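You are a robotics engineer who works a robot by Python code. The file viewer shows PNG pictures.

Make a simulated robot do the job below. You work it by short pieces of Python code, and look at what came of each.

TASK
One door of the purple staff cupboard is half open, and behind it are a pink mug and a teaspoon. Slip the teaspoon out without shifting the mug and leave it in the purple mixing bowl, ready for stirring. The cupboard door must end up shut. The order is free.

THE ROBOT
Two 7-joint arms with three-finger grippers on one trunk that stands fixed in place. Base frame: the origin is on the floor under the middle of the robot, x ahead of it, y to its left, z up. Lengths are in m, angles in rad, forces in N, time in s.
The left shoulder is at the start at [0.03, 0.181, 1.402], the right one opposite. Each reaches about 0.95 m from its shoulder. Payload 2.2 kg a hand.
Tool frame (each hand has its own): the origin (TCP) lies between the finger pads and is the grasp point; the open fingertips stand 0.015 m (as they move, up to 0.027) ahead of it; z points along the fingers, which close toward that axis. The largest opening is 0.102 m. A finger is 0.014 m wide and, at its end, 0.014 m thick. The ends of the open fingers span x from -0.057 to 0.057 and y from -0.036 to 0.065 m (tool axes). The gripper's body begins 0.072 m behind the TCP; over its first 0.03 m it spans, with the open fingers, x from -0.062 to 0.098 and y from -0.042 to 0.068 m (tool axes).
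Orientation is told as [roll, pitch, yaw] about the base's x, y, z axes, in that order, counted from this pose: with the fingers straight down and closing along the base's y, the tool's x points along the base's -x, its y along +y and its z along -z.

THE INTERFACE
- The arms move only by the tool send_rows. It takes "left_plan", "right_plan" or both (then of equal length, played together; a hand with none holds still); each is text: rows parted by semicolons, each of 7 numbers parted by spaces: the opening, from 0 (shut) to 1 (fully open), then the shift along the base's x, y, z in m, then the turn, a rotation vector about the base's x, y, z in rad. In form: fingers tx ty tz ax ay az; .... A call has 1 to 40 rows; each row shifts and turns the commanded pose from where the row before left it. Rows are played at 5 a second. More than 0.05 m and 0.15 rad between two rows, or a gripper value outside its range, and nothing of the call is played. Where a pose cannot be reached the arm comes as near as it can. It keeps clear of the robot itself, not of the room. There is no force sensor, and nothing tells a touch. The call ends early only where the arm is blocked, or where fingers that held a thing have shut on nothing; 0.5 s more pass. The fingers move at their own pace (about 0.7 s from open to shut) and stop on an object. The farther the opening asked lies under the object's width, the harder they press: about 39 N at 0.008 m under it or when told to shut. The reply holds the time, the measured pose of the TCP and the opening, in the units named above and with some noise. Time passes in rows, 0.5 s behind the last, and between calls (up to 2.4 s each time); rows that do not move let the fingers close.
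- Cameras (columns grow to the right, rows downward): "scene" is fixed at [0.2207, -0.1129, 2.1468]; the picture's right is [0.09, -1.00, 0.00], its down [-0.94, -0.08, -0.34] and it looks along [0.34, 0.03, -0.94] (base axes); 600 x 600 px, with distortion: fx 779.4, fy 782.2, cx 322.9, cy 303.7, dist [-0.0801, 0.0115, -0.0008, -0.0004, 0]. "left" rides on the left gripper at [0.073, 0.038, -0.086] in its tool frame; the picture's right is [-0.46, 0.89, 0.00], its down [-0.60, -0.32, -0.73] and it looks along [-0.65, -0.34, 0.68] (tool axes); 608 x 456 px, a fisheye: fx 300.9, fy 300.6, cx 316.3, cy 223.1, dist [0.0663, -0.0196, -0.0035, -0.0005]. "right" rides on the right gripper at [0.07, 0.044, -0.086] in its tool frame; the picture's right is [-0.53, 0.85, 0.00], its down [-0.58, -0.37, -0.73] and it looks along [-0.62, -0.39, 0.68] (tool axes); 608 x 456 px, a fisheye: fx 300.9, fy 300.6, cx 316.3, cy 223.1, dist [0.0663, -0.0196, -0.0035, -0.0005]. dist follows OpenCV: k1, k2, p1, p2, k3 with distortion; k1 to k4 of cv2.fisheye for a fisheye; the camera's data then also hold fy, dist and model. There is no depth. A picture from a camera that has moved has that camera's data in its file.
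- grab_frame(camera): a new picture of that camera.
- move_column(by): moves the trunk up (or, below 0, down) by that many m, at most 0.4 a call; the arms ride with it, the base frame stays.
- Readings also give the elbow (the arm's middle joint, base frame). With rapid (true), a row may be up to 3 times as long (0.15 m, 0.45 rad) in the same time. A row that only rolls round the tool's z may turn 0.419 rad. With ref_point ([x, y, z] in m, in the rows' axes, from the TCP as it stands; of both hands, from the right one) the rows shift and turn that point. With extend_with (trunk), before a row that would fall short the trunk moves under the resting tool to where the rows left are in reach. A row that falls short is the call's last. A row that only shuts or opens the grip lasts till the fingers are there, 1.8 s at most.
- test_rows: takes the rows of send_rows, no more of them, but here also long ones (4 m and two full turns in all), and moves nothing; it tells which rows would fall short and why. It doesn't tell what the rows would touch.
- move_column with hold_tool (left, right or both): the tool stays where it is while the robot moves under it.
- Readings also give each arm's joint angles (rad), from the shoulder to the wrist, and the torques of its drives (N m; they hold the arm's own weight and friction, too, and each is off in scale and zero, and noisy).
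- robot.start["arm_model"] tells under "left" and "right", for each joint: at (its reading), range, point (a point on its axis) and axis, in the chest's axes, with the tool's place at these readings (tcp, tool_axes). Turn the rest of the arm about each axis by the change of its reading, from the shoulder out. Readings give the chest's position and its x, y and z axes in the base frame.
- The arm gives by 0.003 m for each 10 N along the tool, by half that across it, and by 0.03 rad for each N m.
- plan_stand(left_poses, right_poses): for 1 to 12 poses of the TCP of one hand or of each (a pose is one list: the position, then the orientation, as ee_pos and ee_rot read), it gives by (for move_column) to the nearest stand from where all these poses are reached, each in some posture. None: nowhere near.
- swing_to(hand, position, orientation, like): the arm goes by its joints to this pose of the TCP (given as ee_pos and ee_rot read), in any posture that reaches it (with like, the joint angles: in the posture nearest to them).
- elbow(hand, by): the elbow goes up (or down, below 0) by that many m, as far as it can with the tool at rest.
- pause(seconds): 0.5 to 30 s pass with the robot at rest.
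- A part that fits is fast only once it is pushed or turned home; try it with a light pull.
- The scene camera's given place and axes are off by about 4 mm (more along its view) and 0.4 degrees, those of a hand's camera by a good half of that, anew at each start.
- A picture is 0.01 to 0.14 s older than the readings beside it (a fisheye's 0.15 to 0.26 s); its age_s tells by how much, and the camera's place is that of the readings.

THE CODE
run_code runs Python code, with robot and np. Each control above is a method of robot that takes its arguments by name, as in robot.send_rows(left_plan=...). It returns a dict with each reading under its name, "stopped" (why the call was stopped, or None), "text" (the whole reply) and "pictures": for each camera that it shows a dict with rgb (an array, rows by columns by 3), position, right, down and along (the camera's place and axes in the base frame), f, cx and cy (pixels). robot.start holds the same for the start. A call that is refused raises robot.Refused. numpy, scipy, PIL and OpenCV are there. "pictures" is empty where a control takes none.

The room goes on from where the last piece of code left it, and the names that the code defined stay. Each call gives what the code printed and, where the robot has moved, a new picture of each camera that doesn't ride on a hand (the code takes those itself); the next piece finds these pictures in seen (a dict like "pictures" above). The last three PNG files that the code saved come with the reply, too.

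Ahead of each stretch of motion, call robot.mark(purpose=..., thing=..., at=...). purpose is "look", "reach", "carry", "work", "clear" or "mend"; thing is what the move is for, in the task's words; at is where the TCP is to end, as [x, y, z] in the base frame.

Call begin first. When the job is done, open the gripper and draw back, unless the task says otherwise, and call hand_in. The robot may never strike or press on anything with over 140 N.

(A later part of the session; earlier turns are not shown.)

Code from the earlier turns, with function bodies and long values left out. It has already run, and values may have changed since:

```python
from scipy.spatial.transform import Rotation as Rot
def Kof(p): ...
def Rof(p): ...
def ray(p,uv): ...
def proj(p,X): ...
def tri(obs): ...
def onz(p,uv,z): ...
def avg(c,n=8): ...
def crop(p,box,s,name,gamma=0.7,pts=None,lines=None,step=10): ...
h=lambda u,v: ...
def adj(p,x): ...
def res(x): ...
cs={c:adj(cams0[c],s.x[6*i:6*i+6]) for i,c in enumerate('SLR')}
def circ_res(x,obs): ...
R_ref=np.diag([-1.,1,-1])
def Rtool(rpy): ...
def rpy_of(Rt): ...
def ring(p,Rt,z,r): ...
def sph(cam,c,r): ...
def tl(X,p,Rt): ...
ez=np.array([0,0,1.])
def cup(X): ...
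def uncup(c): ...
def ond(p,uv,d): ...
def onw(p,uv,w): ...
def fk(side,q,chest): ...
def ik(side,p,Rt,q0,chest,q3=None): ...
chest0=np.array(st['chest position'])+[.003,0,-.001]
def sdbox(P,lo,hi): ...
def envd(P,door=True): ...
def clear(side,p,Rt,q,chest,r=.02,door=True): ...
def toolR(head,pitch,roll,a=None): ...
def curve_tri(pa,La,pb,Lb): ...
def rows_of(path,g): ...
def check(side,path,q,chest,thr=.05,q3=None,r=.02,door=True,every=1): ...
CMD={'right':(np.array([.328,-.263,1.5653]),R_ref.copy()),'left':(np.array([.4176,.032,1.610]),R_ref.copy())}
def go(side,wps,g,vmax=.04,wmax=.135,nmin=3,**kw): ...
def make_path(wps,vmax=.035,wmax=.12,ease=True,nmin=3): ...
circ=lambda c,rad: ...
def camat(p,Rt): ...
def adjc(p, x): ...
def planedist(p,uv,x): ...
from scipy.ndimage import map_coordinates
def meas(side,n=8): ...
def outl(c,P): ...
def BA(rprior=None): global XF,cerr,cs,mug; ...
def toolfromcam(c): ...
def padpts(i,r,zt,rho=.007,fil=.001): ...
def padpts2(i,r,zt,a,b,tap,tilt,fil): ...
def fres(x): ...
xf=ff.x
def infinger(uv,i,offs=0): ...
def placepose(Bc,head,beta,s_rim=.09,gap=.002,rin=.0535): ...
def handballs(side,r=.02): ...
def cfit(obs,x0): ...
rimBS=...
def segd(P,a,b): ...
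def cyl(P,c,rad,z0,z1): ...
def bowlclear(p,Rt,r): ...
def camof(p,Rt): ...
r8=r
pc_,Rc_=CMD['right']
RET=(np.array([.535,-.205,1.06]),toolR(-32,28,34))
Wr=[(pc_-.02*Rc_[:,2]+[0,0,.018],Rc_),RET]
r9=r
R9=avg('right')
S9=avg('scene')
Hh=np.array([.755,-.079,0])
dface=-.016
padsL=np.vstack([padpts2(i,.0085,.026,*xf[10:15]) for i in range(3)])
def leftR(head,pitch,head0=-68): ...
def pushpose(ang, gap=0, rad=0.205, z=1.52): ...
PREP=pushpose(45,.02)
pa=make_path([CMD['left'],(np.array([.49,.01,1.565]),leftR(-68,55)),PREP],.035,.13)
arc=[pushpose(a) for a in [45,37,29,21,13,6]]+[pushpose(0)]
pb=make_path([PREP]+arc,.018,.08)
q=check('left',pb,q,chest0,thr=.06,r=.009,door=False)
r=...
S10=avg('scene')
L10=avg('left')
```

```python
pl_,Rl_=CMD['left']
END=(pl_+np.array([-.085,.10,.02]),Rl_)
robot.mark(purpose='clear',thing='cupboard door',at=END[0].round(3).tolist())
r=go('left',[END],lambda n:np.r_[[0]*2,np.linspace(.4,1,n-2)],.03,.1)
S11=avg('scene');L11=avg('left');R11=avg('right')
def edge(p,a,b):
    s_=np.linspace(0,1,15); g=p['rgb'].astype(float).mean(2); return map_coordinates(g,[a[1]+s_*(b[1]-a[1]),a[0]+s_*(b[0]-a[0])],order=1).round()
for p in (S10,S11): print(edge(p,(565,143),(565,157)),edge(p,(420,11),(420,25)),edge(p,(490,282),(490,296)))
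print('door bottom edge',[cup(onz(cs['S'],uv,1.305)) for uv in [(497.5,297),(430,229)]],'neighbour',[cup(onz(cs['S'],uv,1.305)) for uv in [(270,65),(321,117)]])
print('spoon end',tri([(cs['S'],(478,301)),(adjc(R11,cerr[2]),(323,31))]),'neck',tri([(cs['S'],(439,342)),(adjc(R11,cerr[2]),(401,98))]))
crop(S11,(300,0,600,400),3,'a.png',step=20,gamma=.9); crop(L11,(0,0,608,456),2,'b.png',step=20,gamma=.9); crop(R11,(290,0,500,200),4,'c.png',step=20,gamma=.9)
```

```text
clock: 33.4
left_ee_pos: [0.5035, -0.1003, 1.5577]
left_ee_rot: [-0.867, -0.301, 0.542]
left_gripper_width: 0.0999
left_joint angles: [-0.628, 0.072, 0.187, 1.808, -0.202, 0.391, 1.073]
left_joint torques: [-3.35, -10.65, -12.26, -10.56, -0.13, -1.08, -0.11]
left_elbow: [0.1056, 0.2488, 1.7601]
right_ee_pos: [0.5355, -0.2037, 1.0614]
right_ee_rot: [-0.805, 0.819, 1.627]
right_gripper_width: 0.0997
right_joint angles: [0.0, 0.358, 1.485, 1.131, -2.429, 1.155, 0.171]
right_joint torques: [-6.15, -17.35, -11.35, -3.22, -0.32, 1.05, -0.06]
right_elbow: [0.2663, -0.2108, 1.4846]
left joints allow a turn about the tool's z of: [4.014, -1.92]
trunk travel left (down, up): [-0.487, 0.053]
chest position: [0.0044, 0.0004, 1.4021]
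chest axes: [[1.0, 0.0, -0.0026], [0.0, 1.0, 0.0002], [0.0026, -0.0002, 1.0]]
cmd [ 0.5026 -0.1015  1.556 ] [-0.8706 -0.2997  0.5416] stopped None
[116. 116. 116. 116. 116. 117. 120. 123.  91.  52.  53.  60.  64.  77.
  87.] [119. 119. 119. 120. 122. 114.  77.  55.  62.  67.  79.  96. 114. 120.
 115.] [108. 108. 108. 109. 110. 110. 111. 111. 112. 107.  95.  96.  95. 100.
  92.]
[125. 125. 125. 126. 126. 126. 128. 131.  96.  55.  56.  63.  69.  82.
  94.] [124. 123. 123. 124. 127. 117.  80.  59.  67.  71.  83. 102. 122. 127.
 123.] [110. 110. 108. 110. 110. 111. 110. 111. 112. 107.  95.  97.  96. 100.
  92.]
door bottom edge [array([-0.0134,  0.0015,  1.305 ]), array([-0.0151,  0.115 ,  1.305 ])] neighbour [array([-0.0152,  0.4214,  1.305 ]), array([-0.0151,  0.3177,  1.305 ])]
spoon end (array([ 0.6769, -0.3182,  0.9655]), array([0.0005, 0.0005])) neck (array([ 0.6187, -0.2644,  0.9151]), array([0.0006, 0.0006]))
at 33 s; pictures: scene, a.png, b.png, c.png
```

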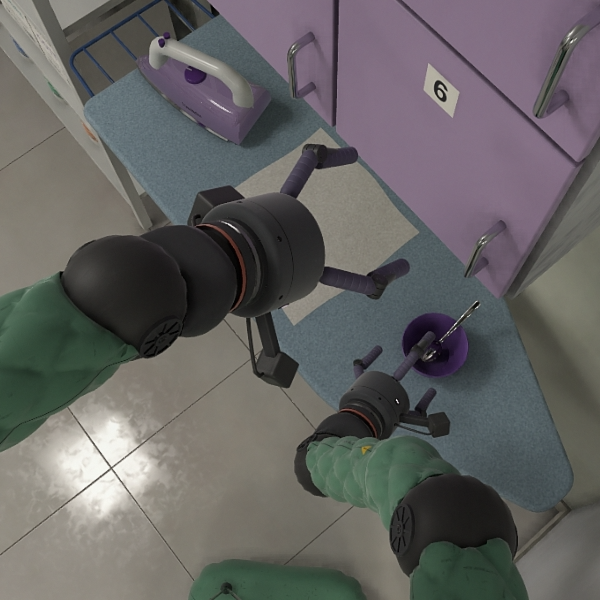

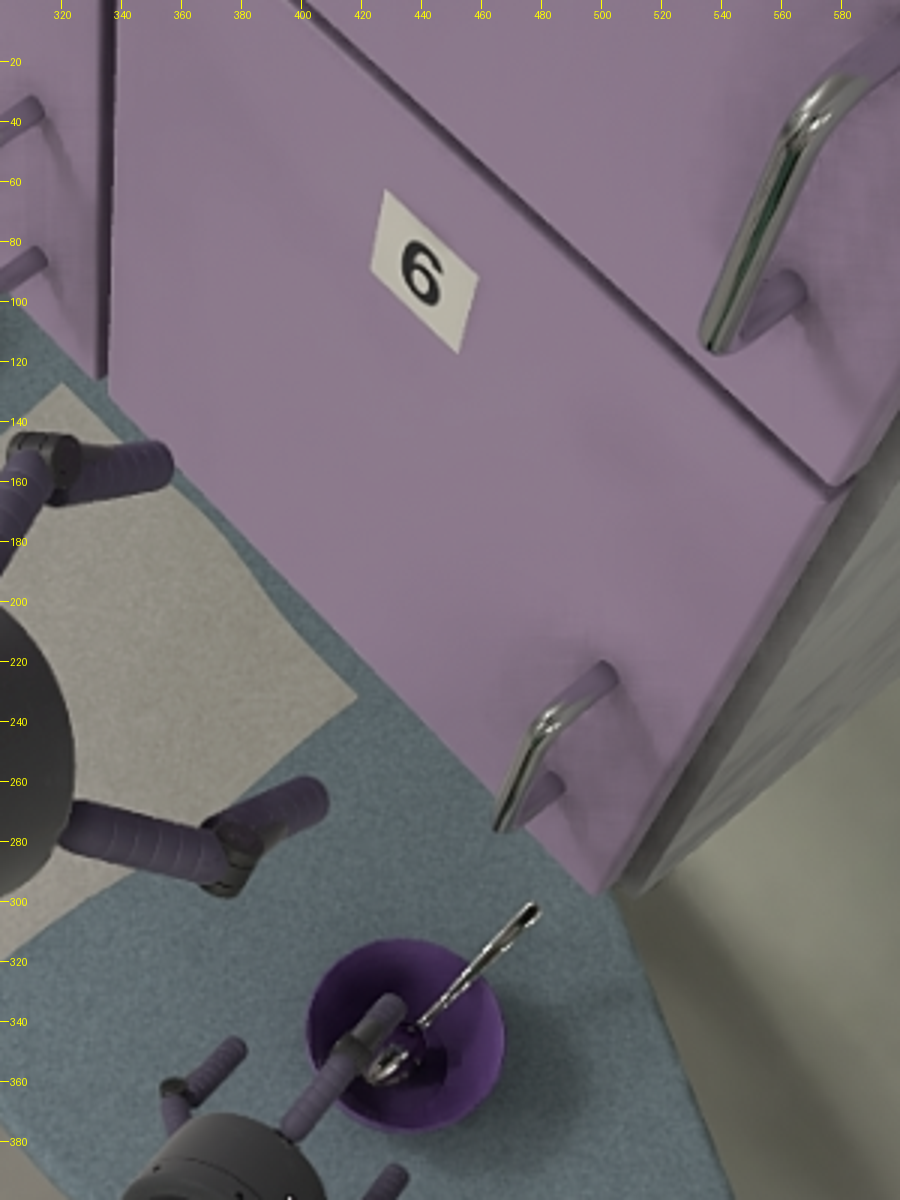

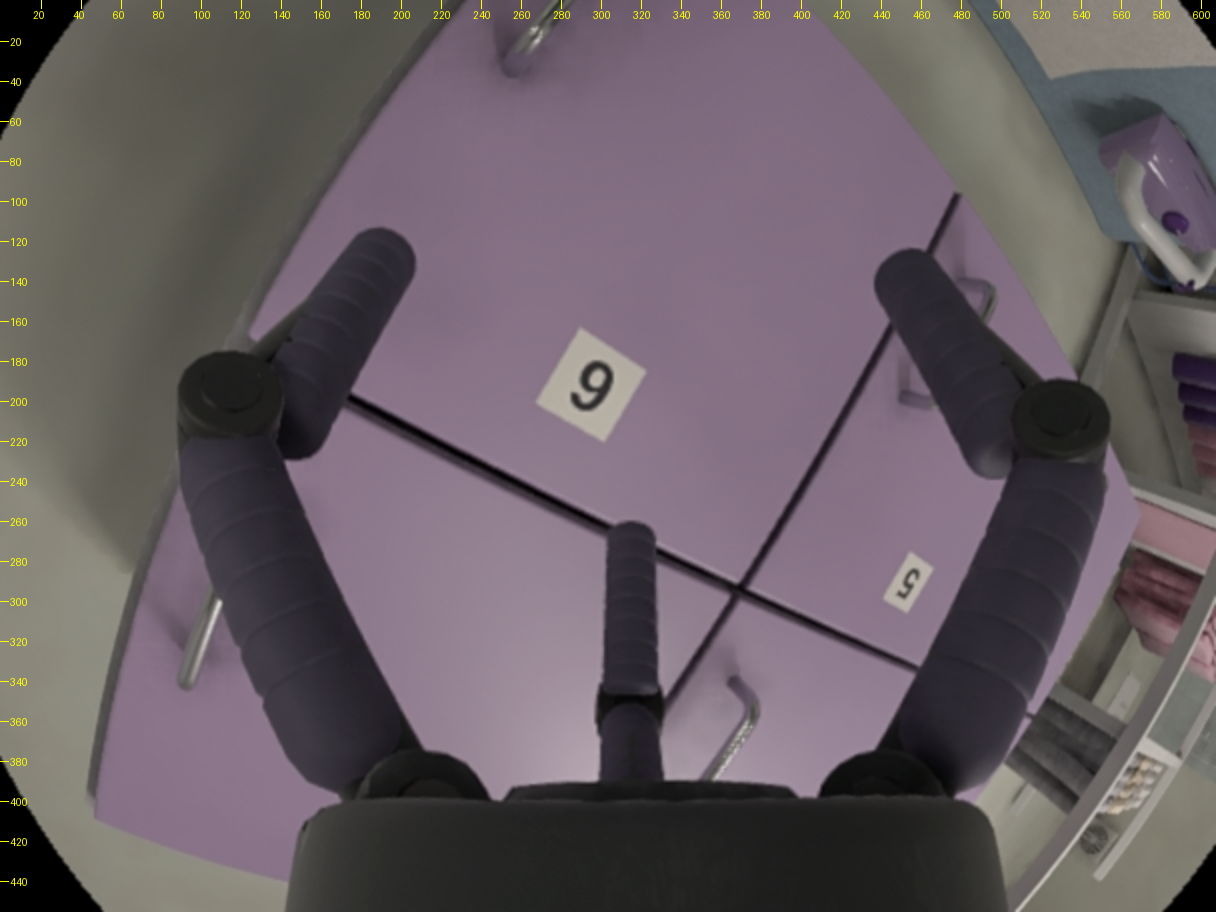

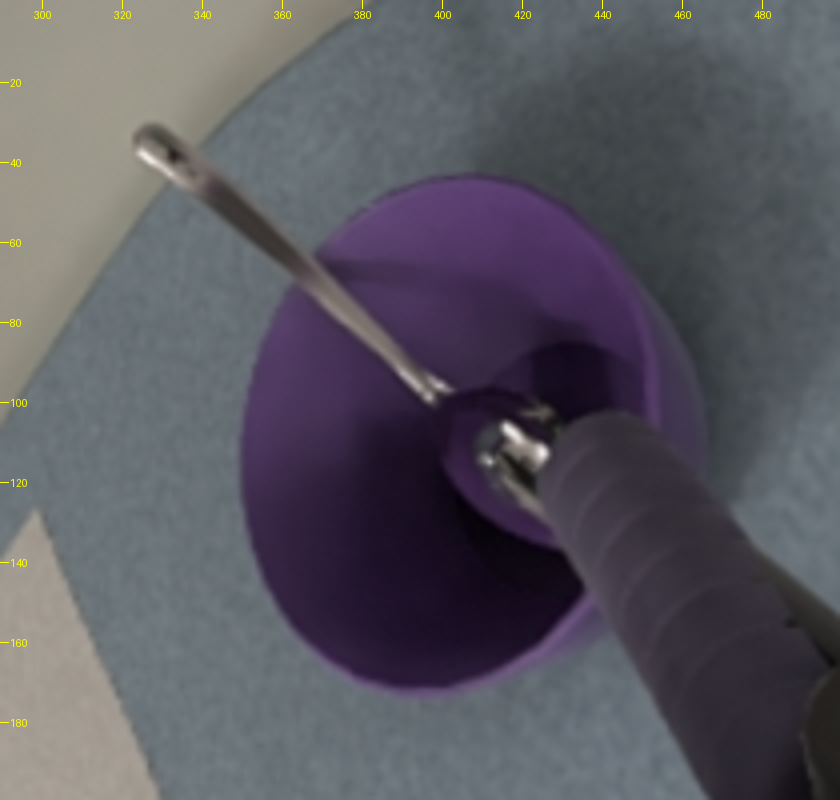

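Request:
hand_in()

```text
Handed in.
```

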